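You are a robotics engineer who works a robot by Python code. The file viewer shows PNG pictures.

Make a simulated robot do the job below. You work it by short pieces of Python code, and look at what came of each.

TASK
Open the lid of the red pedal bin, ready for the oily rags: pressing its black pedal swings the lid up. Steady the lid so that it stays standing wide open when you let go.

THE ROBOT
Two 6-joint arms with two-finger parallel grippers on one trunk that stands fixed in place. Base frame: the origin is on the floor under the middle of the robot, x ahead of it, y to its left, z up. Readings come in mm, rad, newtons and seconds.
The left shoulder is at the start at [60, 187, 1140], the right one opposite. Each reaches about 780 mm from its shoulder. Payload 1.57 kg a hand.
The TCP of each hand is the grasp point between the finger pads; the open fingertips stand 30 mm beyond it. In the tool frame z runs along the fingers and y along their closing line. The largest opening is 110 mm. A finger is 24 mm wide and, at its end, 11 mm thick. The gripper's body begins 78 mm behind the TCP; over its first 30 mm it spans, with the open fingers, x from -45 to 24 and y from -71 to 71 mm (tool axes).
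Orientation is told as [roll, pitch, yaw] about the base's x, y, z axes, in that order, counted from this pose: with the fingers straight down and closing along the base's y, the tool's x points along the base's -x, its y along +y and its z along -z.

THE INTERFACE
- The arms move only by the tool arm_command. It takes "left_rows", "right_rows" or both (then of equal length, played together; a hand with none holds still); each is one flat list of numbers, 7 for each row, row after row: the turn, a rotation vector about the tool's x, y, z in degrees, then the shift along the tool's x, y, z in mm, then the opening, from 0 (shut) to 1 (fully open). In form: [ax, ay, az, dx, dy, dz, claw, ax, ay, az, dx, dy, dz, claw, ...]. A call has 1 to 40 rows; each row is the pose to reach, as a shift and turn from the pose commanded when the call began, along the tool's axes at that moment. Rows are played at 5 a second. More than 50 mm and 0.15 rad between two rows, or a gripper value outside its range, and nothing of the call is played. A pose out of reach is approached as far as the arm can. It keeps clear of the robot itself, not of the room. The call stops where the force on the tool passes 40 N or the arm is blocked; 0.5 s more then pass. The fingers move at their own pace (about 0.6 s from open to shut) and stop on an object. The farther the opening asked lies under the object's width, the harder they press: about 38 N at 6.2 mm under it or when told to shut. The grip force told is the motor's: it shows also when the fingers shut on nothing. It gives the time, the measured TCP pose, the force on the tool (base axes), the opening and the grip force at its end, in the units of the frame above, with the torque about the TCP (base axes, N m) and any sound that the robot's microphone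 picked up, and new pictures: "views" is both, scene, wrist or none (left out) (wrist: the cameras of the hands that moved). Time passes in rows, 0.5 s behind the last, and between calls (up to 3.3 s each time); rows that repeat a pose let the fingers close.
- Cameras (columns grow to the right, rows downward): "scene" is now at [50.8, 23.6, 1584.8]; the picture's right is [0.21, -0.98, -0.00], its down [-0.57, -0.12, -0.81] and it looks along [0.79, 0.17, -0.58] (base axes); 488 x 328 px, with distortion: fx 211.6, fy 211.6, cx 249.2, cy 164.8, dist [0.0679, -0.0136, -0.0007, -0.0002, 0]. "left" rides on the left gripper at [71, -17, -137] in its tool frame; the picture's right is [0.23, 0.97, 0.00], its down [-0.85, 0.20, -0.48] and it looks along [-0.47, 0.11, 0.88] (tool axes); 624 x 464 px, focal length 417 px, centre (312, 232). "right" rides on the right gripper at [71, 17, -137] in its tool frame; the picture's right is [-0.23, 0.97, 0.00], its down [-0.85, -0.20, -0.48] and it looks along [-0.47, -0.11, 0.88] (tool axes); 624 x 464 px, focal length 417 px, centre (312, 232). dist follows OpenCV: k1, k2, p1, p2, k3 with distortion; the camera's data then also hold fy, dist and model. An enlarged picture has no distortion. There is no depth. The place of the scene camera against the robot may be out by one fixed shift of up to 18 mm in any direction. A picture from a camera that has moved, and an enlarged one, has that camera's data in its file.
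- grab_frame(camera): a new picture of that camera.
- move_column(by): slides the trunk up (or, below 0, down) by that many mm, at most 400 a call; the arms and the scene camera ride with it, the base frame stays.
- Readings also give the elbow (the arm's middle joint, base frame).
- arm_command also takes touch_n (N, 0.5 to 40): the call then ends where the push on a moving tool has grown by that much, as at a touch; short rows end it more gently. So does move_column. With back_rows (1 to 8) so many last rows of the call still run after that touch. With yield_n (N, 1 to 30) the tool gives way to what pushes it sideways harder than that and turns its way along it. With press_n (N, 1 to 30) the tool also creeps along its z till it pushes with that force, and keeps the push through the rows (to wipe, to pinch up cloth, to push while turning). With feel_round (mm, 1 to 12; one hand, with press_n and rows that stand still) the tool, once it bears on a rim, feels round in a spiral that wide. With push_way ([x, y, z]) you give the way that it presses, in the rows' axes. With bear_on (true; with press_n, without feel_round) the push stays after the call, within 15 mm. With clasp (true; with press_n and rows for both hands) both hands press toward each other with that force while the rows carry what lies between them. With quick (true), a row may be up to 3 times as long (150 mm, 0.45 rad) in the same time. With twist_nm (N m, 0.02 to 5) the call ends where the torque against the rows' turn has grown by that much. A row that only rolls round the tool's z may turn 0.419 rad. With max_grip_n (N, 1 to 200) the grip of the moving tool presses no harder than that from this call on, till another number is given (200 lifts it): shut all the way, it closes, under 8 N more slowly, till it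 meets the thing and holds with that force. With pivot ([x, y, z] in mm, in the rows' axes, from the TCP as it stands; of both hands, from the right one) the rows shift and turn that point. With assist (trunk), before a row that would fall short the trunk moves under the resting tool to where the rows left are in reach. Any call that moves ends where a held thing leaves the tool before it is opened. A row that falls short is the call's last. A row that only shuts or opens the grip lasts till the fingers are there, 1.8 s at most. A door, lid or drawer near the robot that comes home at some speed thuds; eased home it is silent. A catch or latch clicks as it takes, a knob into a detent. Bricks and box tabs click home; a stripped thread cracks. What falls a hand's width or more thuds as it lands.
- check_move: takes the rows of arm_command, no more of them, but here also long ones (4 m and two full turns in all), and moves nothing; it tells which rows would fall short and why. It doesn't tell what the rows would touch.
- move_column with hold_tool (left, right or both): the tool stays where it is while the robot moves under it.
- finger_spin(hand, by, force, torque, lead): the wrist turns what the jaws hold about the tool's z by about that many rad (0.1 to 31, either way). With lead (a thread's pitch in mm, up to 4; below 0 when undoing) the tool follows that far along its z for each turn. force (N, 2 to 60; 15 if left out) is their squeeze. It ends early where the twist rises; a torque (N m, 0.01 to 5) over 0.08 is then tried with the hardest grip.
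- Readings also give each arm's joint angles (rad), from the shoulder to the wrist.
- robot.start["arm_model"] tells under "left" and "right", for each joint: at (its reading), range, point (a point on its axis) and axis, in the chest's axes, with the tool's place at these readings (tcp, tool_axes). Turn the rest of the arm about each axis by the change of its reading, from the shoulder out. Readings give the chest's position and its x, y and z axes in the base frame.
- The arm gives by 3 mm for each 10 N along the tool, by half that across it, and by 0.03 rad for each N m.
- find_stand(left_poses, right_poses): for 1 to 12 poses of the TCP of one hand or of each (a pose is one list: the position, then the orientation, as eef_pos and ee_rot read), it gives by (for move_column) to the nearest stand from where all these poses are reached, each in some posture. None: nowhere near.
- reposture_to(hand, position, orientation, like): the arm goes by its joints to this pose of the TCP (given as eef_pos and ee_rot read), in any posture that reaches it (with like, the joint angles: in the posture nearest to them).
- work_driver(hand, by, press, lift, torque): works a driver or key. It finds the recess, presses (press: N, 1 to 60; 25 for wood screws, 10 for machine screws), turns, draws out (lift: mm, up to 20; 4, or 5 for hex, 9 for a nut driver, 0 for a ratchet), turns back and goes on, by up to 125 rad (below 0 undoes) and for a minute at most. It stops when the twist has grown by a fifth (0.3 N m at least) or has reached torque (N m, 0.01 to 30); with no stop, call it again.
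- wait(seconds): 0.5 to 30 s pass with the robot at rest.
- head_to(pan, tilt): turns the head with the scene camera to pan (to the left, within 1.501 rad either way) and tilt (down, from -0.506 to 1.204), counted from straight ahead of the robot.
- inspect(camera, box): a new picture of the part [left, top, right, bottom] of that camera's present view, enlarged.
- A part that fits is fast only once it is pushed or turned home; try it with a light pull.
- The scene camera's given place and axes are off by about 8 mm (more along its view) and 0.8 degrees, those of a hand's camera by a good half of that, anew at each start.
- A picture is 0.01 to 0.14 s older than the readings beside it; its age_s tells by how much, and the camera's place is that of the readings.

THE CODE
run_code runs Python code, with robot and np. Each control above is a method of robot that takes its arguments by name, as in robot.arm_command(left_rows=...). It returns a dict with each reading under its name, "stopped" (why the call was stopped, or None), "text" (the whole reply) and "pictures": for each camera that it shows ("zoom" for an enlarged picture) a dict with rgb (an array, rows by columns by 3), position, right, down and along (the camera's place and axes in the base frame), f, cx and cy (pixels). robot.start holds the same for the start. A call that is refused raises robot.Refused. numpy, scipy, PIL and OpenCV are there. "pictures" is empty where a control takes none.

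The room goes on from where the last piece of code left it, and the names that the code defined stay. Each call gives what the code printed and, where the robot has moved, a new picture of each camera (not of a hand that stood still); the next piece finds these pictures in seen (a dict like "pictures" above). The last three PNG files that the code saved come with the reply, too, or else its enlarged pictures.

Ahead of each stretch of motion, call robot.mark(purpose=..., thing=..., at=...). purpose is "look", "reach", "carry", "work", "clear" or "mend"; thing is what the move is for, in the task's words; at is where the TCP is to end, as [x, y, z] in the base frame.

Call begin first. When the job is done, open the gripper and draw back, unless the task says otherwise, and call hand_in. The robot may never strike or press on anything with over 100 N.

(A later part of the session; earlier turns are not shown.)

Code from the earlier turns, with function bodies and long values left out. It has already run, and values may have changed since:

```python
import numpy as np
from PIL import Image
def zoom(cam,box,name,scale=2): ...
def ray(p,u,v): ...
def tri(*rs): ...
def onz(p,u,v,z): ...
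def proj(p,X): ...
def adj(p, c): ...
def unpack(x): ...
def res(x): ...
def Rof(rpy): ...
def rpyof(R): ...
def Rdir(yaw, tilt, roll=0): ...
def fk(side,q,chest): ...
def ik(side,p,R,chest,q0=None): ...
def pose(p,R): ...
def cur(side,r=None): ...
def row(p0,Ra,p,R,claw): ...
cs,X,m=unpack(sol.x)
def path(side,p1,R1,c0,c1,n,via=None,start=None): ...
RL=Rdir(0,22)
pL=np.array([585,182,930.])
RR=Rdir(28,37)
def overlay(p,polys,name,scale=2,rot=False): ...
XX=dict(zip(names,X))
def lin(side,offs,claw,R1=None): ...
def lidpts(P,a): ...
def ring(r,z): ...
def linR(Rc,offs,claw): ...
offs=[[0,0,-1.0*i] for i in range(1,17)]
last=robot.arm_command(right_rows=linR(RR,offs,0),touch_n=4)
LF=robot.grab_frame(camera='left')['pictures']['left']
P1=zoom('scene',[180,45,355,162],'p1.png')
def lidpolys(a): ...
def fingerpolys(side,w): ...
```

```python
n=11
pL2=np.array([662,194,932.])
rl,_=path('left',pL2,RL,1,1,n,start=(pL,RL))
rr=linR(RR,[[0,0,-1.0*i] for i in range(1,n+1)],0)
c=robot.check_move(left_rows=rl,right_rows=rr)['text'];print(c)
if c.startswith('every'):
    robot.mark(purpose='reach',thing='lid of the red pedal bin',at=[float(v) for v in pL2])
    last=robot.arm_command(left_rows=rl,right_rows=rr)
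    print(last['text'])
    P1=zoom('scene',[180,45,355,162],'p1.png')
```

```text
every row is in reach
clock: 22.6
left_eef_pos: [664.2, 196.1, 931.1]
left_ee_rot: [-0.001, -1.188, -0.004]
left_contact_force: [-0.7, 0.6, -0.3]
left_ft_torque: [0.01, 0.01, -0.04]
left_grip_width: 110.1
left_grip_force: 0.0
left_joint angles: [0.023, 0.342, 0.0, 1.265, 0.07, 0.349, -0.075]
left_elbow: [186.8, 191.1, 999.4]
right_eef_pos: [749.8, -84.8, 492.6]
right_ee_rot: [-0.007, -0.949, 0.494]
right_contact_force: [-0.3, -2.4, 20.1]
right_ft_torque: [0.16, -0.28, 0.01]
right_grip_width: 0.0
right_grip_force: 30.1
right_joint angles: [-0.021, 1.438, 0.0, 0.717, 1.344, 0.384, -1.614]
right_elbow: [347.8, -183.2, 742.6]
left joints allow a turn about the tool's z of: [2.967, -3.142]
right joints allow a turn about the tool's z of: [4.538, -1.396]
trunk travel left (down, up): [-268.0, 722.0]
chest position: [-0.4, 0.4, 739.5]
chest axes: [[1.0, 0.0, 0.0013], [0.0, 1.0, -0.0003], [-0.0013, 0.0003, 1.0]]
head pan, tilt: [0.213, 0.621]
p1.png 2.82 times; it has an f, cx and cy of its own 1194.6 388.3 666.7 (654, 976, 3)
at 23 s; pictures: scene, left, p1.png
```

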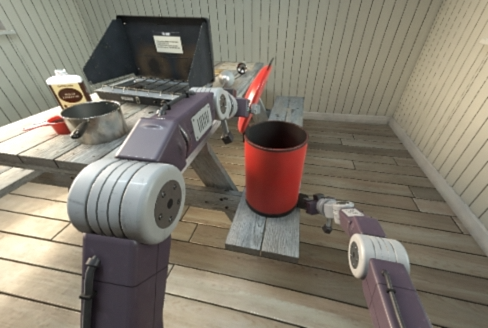

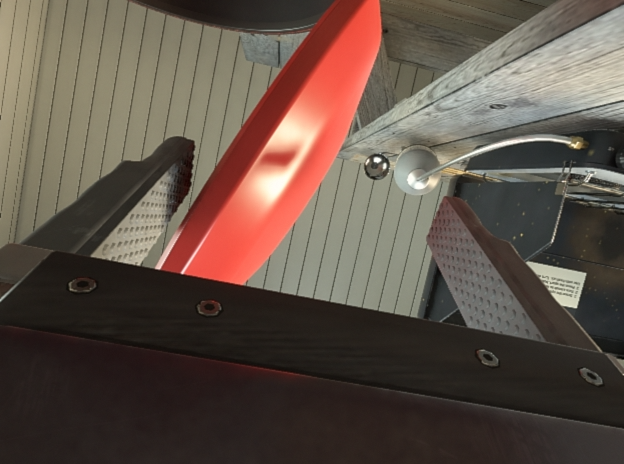

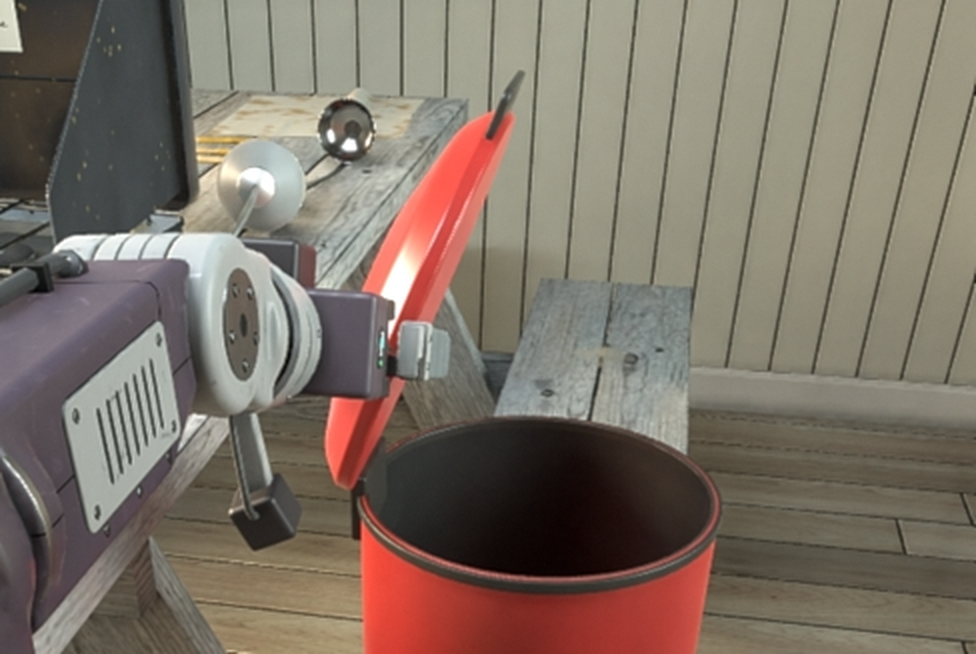

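```python
n=24;rl=[];rr=[]
for i in range(1,n+1):
    w=max(50,110-6*i)             # gap between the fingers
    adv=3.6*min(i,10)+2.9*max(0,i-10)   # advance of the pushing finger
    dy=adv-(110-w)/2
    rl+=linR(RL,[[0,dy,0]],w/110)
    rr+=linR(RR,[[0,0,min(4,i*1.0)]],0)
print(dy)
c=robot.check_move(left_rows=rl,right_rows=rr)['text'];print(c)
if c.startswith('every'):
    robot.mark(purpose='work',thing='lid of the red pedal bin',at=[662,194+dy,932])
    last=robot.arm_command(left_rows=rl,right_rows=rr,touch_n=7)
    print(last['text'])
    P1=zoom('scene',[180,45,355,162],'p1.png')
```

```text
46.599999999999994
every row is in reach
clock: 29.2
left_eef_pos: [665.0, 236.7, 931.6]
left_ee_rot: [-0.008, -1.185, 0.002]
left_contact_force: [1.0, -2.5, 1.3]
left_ft_torque: [-0.09, -0.04, -0.07]
left_grip_width: 50.7
left_grip_force: 1.4
left_joint angles: [0.134, 0.351, 0.0, 1.246, 0.36, 0.382, -0.386]
left_elbow: [189.7, 206.3, 997.4]
right_eef_pos: [750.5, -83.8, 492.4]
right_ee_rot: [-0.001, -0.943, 0.489]
right_contact_force: [0.0, -0.3, 1.9]
right_ft_torque: [0.02, -0.04, 0.0]
right_grip_width: 0.0
right_grip_force: 30.0
right_joint angles: [-0.023, 1.422, 0.0, 0.735, 1.337, 0.38, -1.607]
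right_elbow: [344.0, -180.2, 750.7]
left joints allow a turn about the tool's z of: [2.618, -3.316]
right joints allow a turn about the tool's z of: [4.538, -1.396]
trunk travel left (down, up): [-268.0, 722.0]
chest position: [2.0, -0.6, 738.8]
chest axes: [[1.0, 0.0004, -0.0019], [-0.0004, 1.0, 0.0002], [0.0019, -0.0002, 1.0]]
head pan, tilt: [0.213, 0.621]
stopped in row 24 (left hand): the force on the tool changed by as much as was asked; the commanded pose now lies on the row's line, as far along as the tool got
p1.png 2.82 times; it has an f, cx and cy of its own 1194.6 388.3 666.7 (654, 976, 3)
at 29 s; pictures: scene, left, p1.png
```

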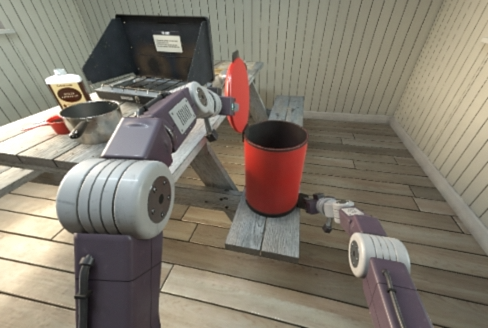

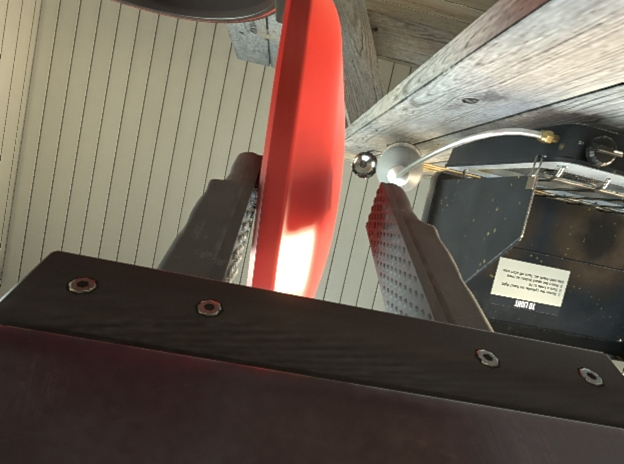

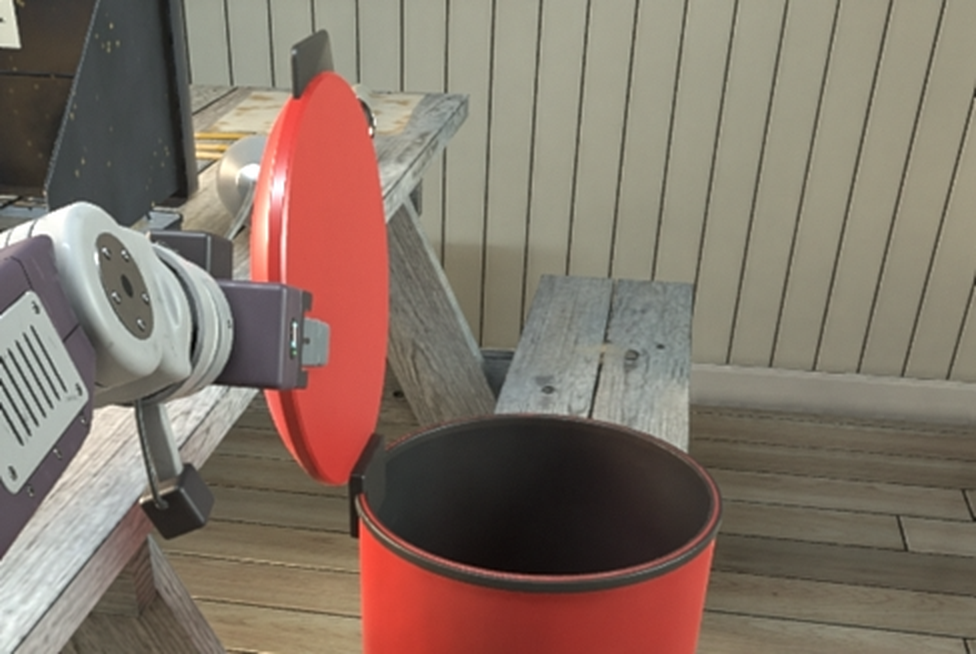

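```python
zs=[2,6,12,19,27,35,43,50,56,60,62,63]
ws=[50,50,50,50,50,50,56,66,78,90,102,110]
rr=linR(RR,[[0,-max(0,z-35)*.4,z] for z in zs],0)
rl=[]
for w in ws: rl+=linR(RL,[[0,0,0]],w/110)
robot.mark(purpose='clear',thing='black pedal and lid',at=[750,-95,555])
last=robot.arm_command(left_rows=rl,right_rows=rr)
print(last['text'])
P1=zoom('scene',[180,45,355,162],'p1.png')
```

```text
clock: 32.7
left_eef_pos: [662.6, 239.0, 932.2]
left_ee_rot: [-0.01, -1.187, 0.002]
left_contact_force: [-0.6, 0.0, 0.2]
left_ft_torque: [-0.01, 0.02, -0.04]
left_grip_width: 109.8
left_grip_force: 0.0
left_joint angles: [0.138, 0.342, 0.0, 1.258, 0.372, 0.379, -0.398]
left_elbow: [184.5, 203.5, 997.4]
right_eef_pos: [748.5, -94.8, 556.1]
right_ee_rot: [-0.003, -0.943, 0.489]
right_contact_force: [-0.8, -0.4, -0.5]
right_ft_torque: [0.04, -0.01, -0.01]
right_grip_width: 0.0
right_grip_force: 29.0
right_joint angles: [0.0, 1.236, 0.0, 0.883, 1.244, 0.41, -1.52]
right_elbow: [340.0, -185.7, 800.4]
left joints allow a turn about the tool's z of: [2.618, -3.316]
right joints allow a turn about the tool's z of: [4.538, -1.396]
trunk travel left (down, up): [-268.0, 722.0]
chest position: [2.0, -0.4, 738.9]
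chest axes: [[1.0, 0.0, -0.0019], [0.0, 1.0, -0.0002], [0.0019, 0.0002, 1.0]]
head pan, tilt: [0.213, 0.621]
p1.png 2.82 times; it has an f, cx and cy of its own 1194.6 388.3 666.7 (654, 976, 3)
at 33 s; pictures: scene, right, left, p1.png
```

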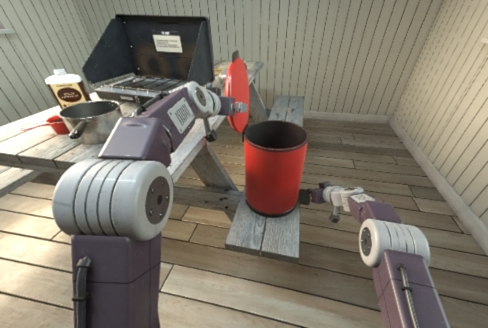

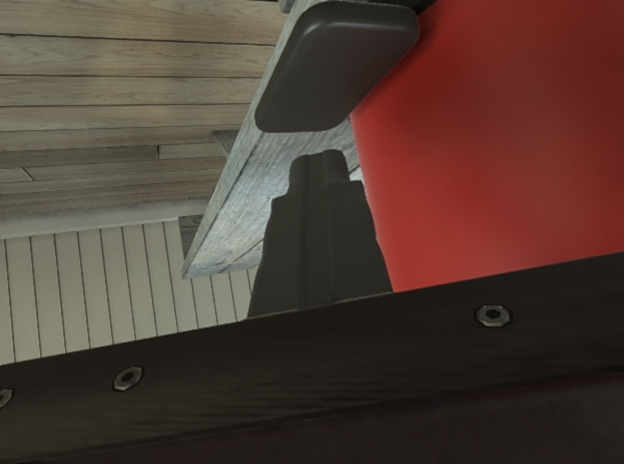

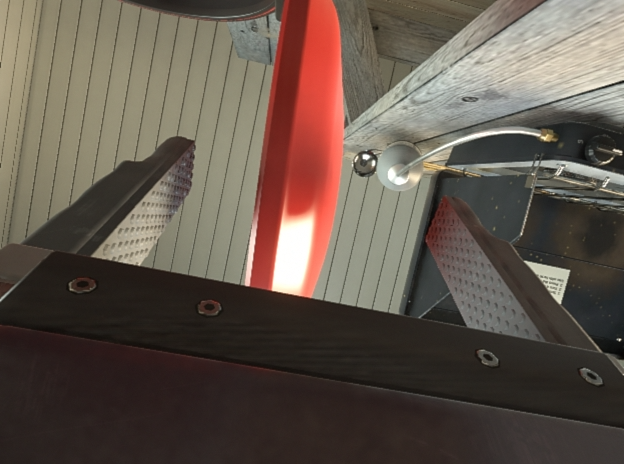

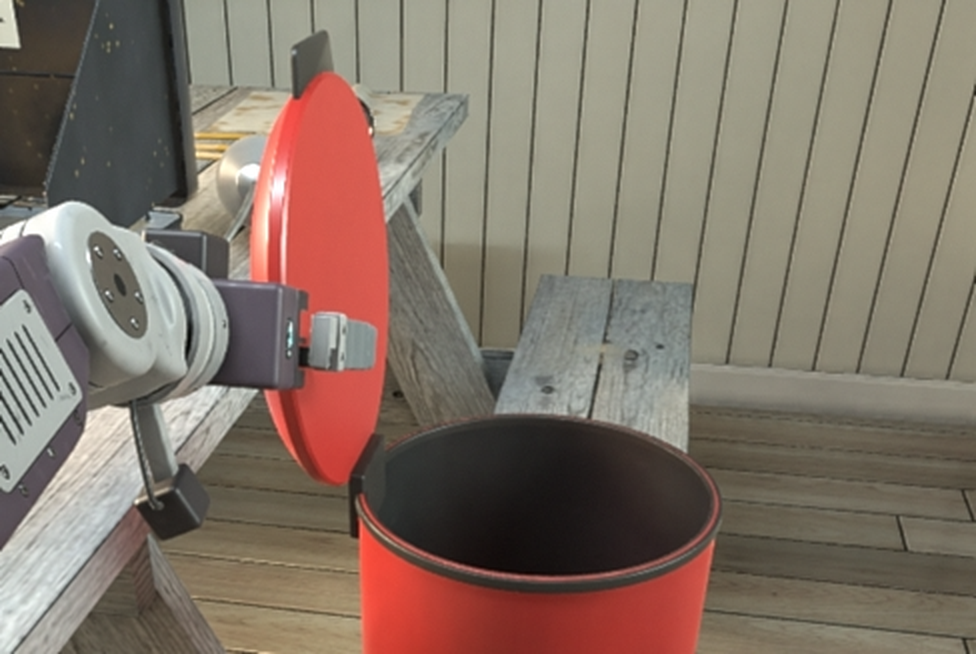

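```python
Pb=P1
n=12
rl,pl=path('left',[520,232,935],Rdir(0,36),1,1,n)
rr,pr=path('right',[590,-190,670],Rdir(12,48),0,0,n)
for i in range(n): rr[7*i+6]=float(np.clip((i-3)/6,0,1))
c=robot.check_move(left_rows=rl,right_rows=rr)['text'];print(c)
if c.startswith('every'):
    robot.mark(purpose='clear',thing='red pedal bin',at=[520,232,935])
    last=robot.arm_command(left_rows=rl,right_rows=rr)
    print(last['text'])
    P1=zoom('scene',[180,45,355,162],'p1.png')
    P2=zoom('scene',[130,40,400,230],'p2.png')
    overlay(adj(P2,cs[0]),[(ring(122.6,449),'lime'),(ring(121.5,784),'cyan')],'p2.png',1)
```

```text
every row is in reach
clock: 35.5
left_eef_pos: [520.5, 231.8, 933.9]
left_ee_rot: [0.006, -0.943, 0.001]
left_contact_force: [0.0, 0.7, -0.5]
left_ft_torque: [-0.03, -0.01, -0.03]
left_grip_width: 109.8
left_grip_force: 0.0
left_joint angles: [0.155, -0.056, 0.0, 1.557, 0.18, 0.709, -0.229]
left_elbow: [77.7, 191.1, 1025.8]
right_eef_pos: [590.7, -189.9, 669.8]
right_ee_rot: [0.001, -0.735, 0.209]
right_contact_force: [0.7, 0.5, -0.1]
right_ft_torque: [0.04, -0.02, 0.03]
right_grip_width: 110.0
right_grip_force: 0.1
right_joint angles: [0.099, 0.452, 0.0, 1.796, 0.852, 0.274, -1.066]
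right_elbow: [215.1, -200.8, 981.9]
left joints allow a turn about the tool's z of: [2.793, -3.142]
right joints allow a turn about the tool's z of: [4.014, -1.92]
trunk travel left (down, up): [-268.0, 722.0]
chest position: [1.1, 1.1, 740.1]
chest axes: [[1.0, 0.0, -0.0011], [0.0, 1.0, 0.0], [0.0011, 0.0, 1.0]]
head pan, tilt: [0.213, 0.621]
p1.png 2.82 times; it has an f, cx and cy of its own 1194.6 388.3 666.7 (654, 976, 3)
p2.png 1.75 times; it has an f, cx and cy of its own 741.8 436.3 427.9 (654, 976, 3)
at 35 s; pictures: scene, right, left, p1.png, p2.png
```

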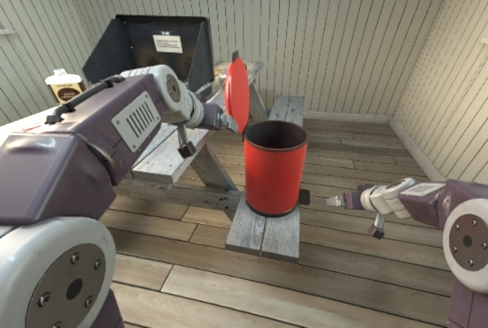

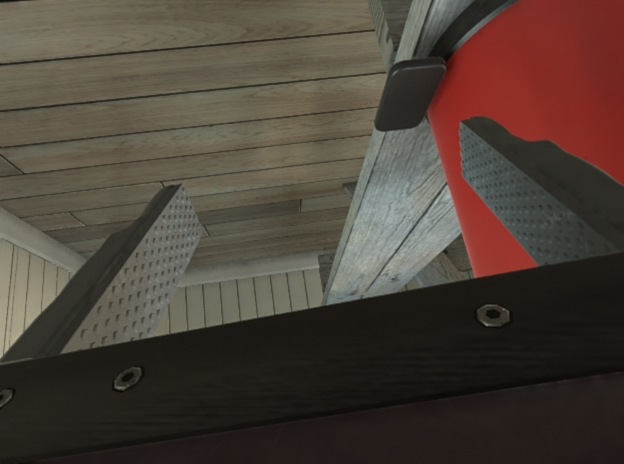

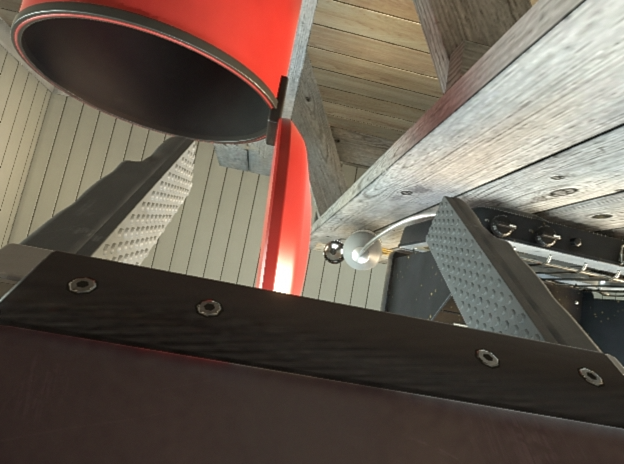

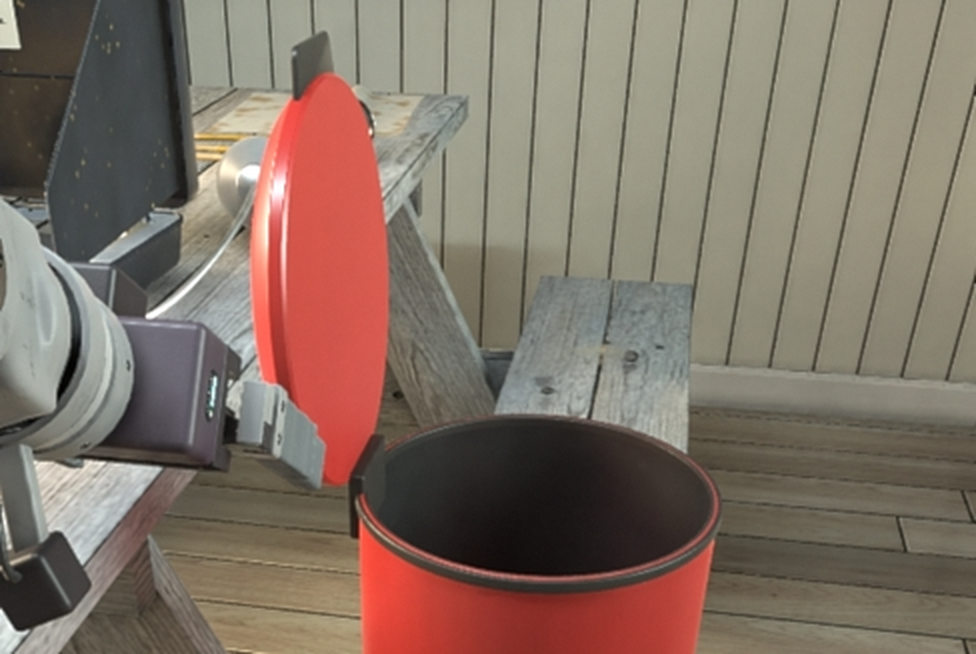

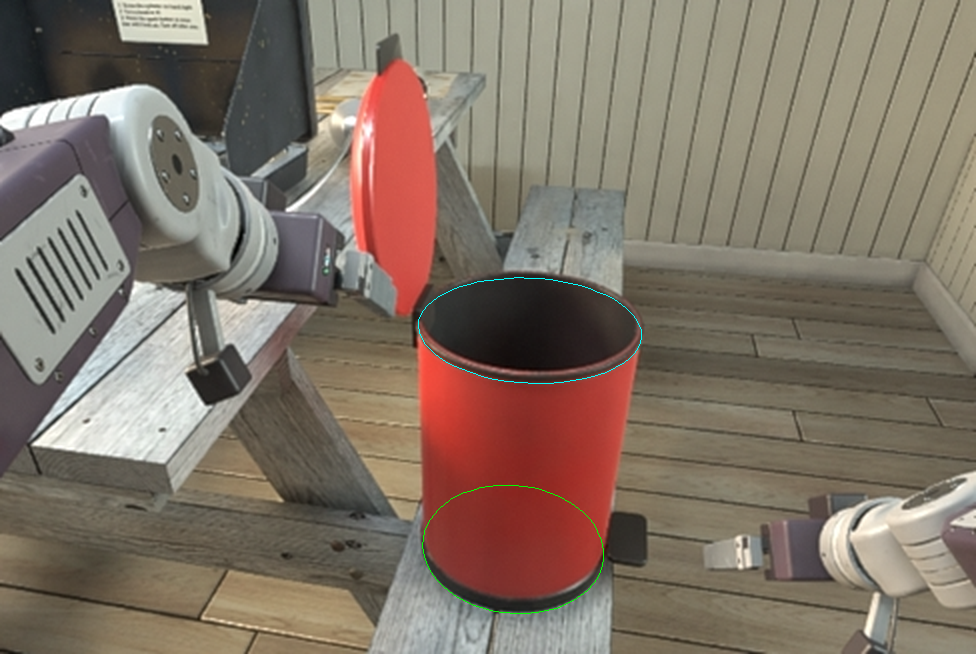

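Request:
hand_in()

```text
Handed in.
```

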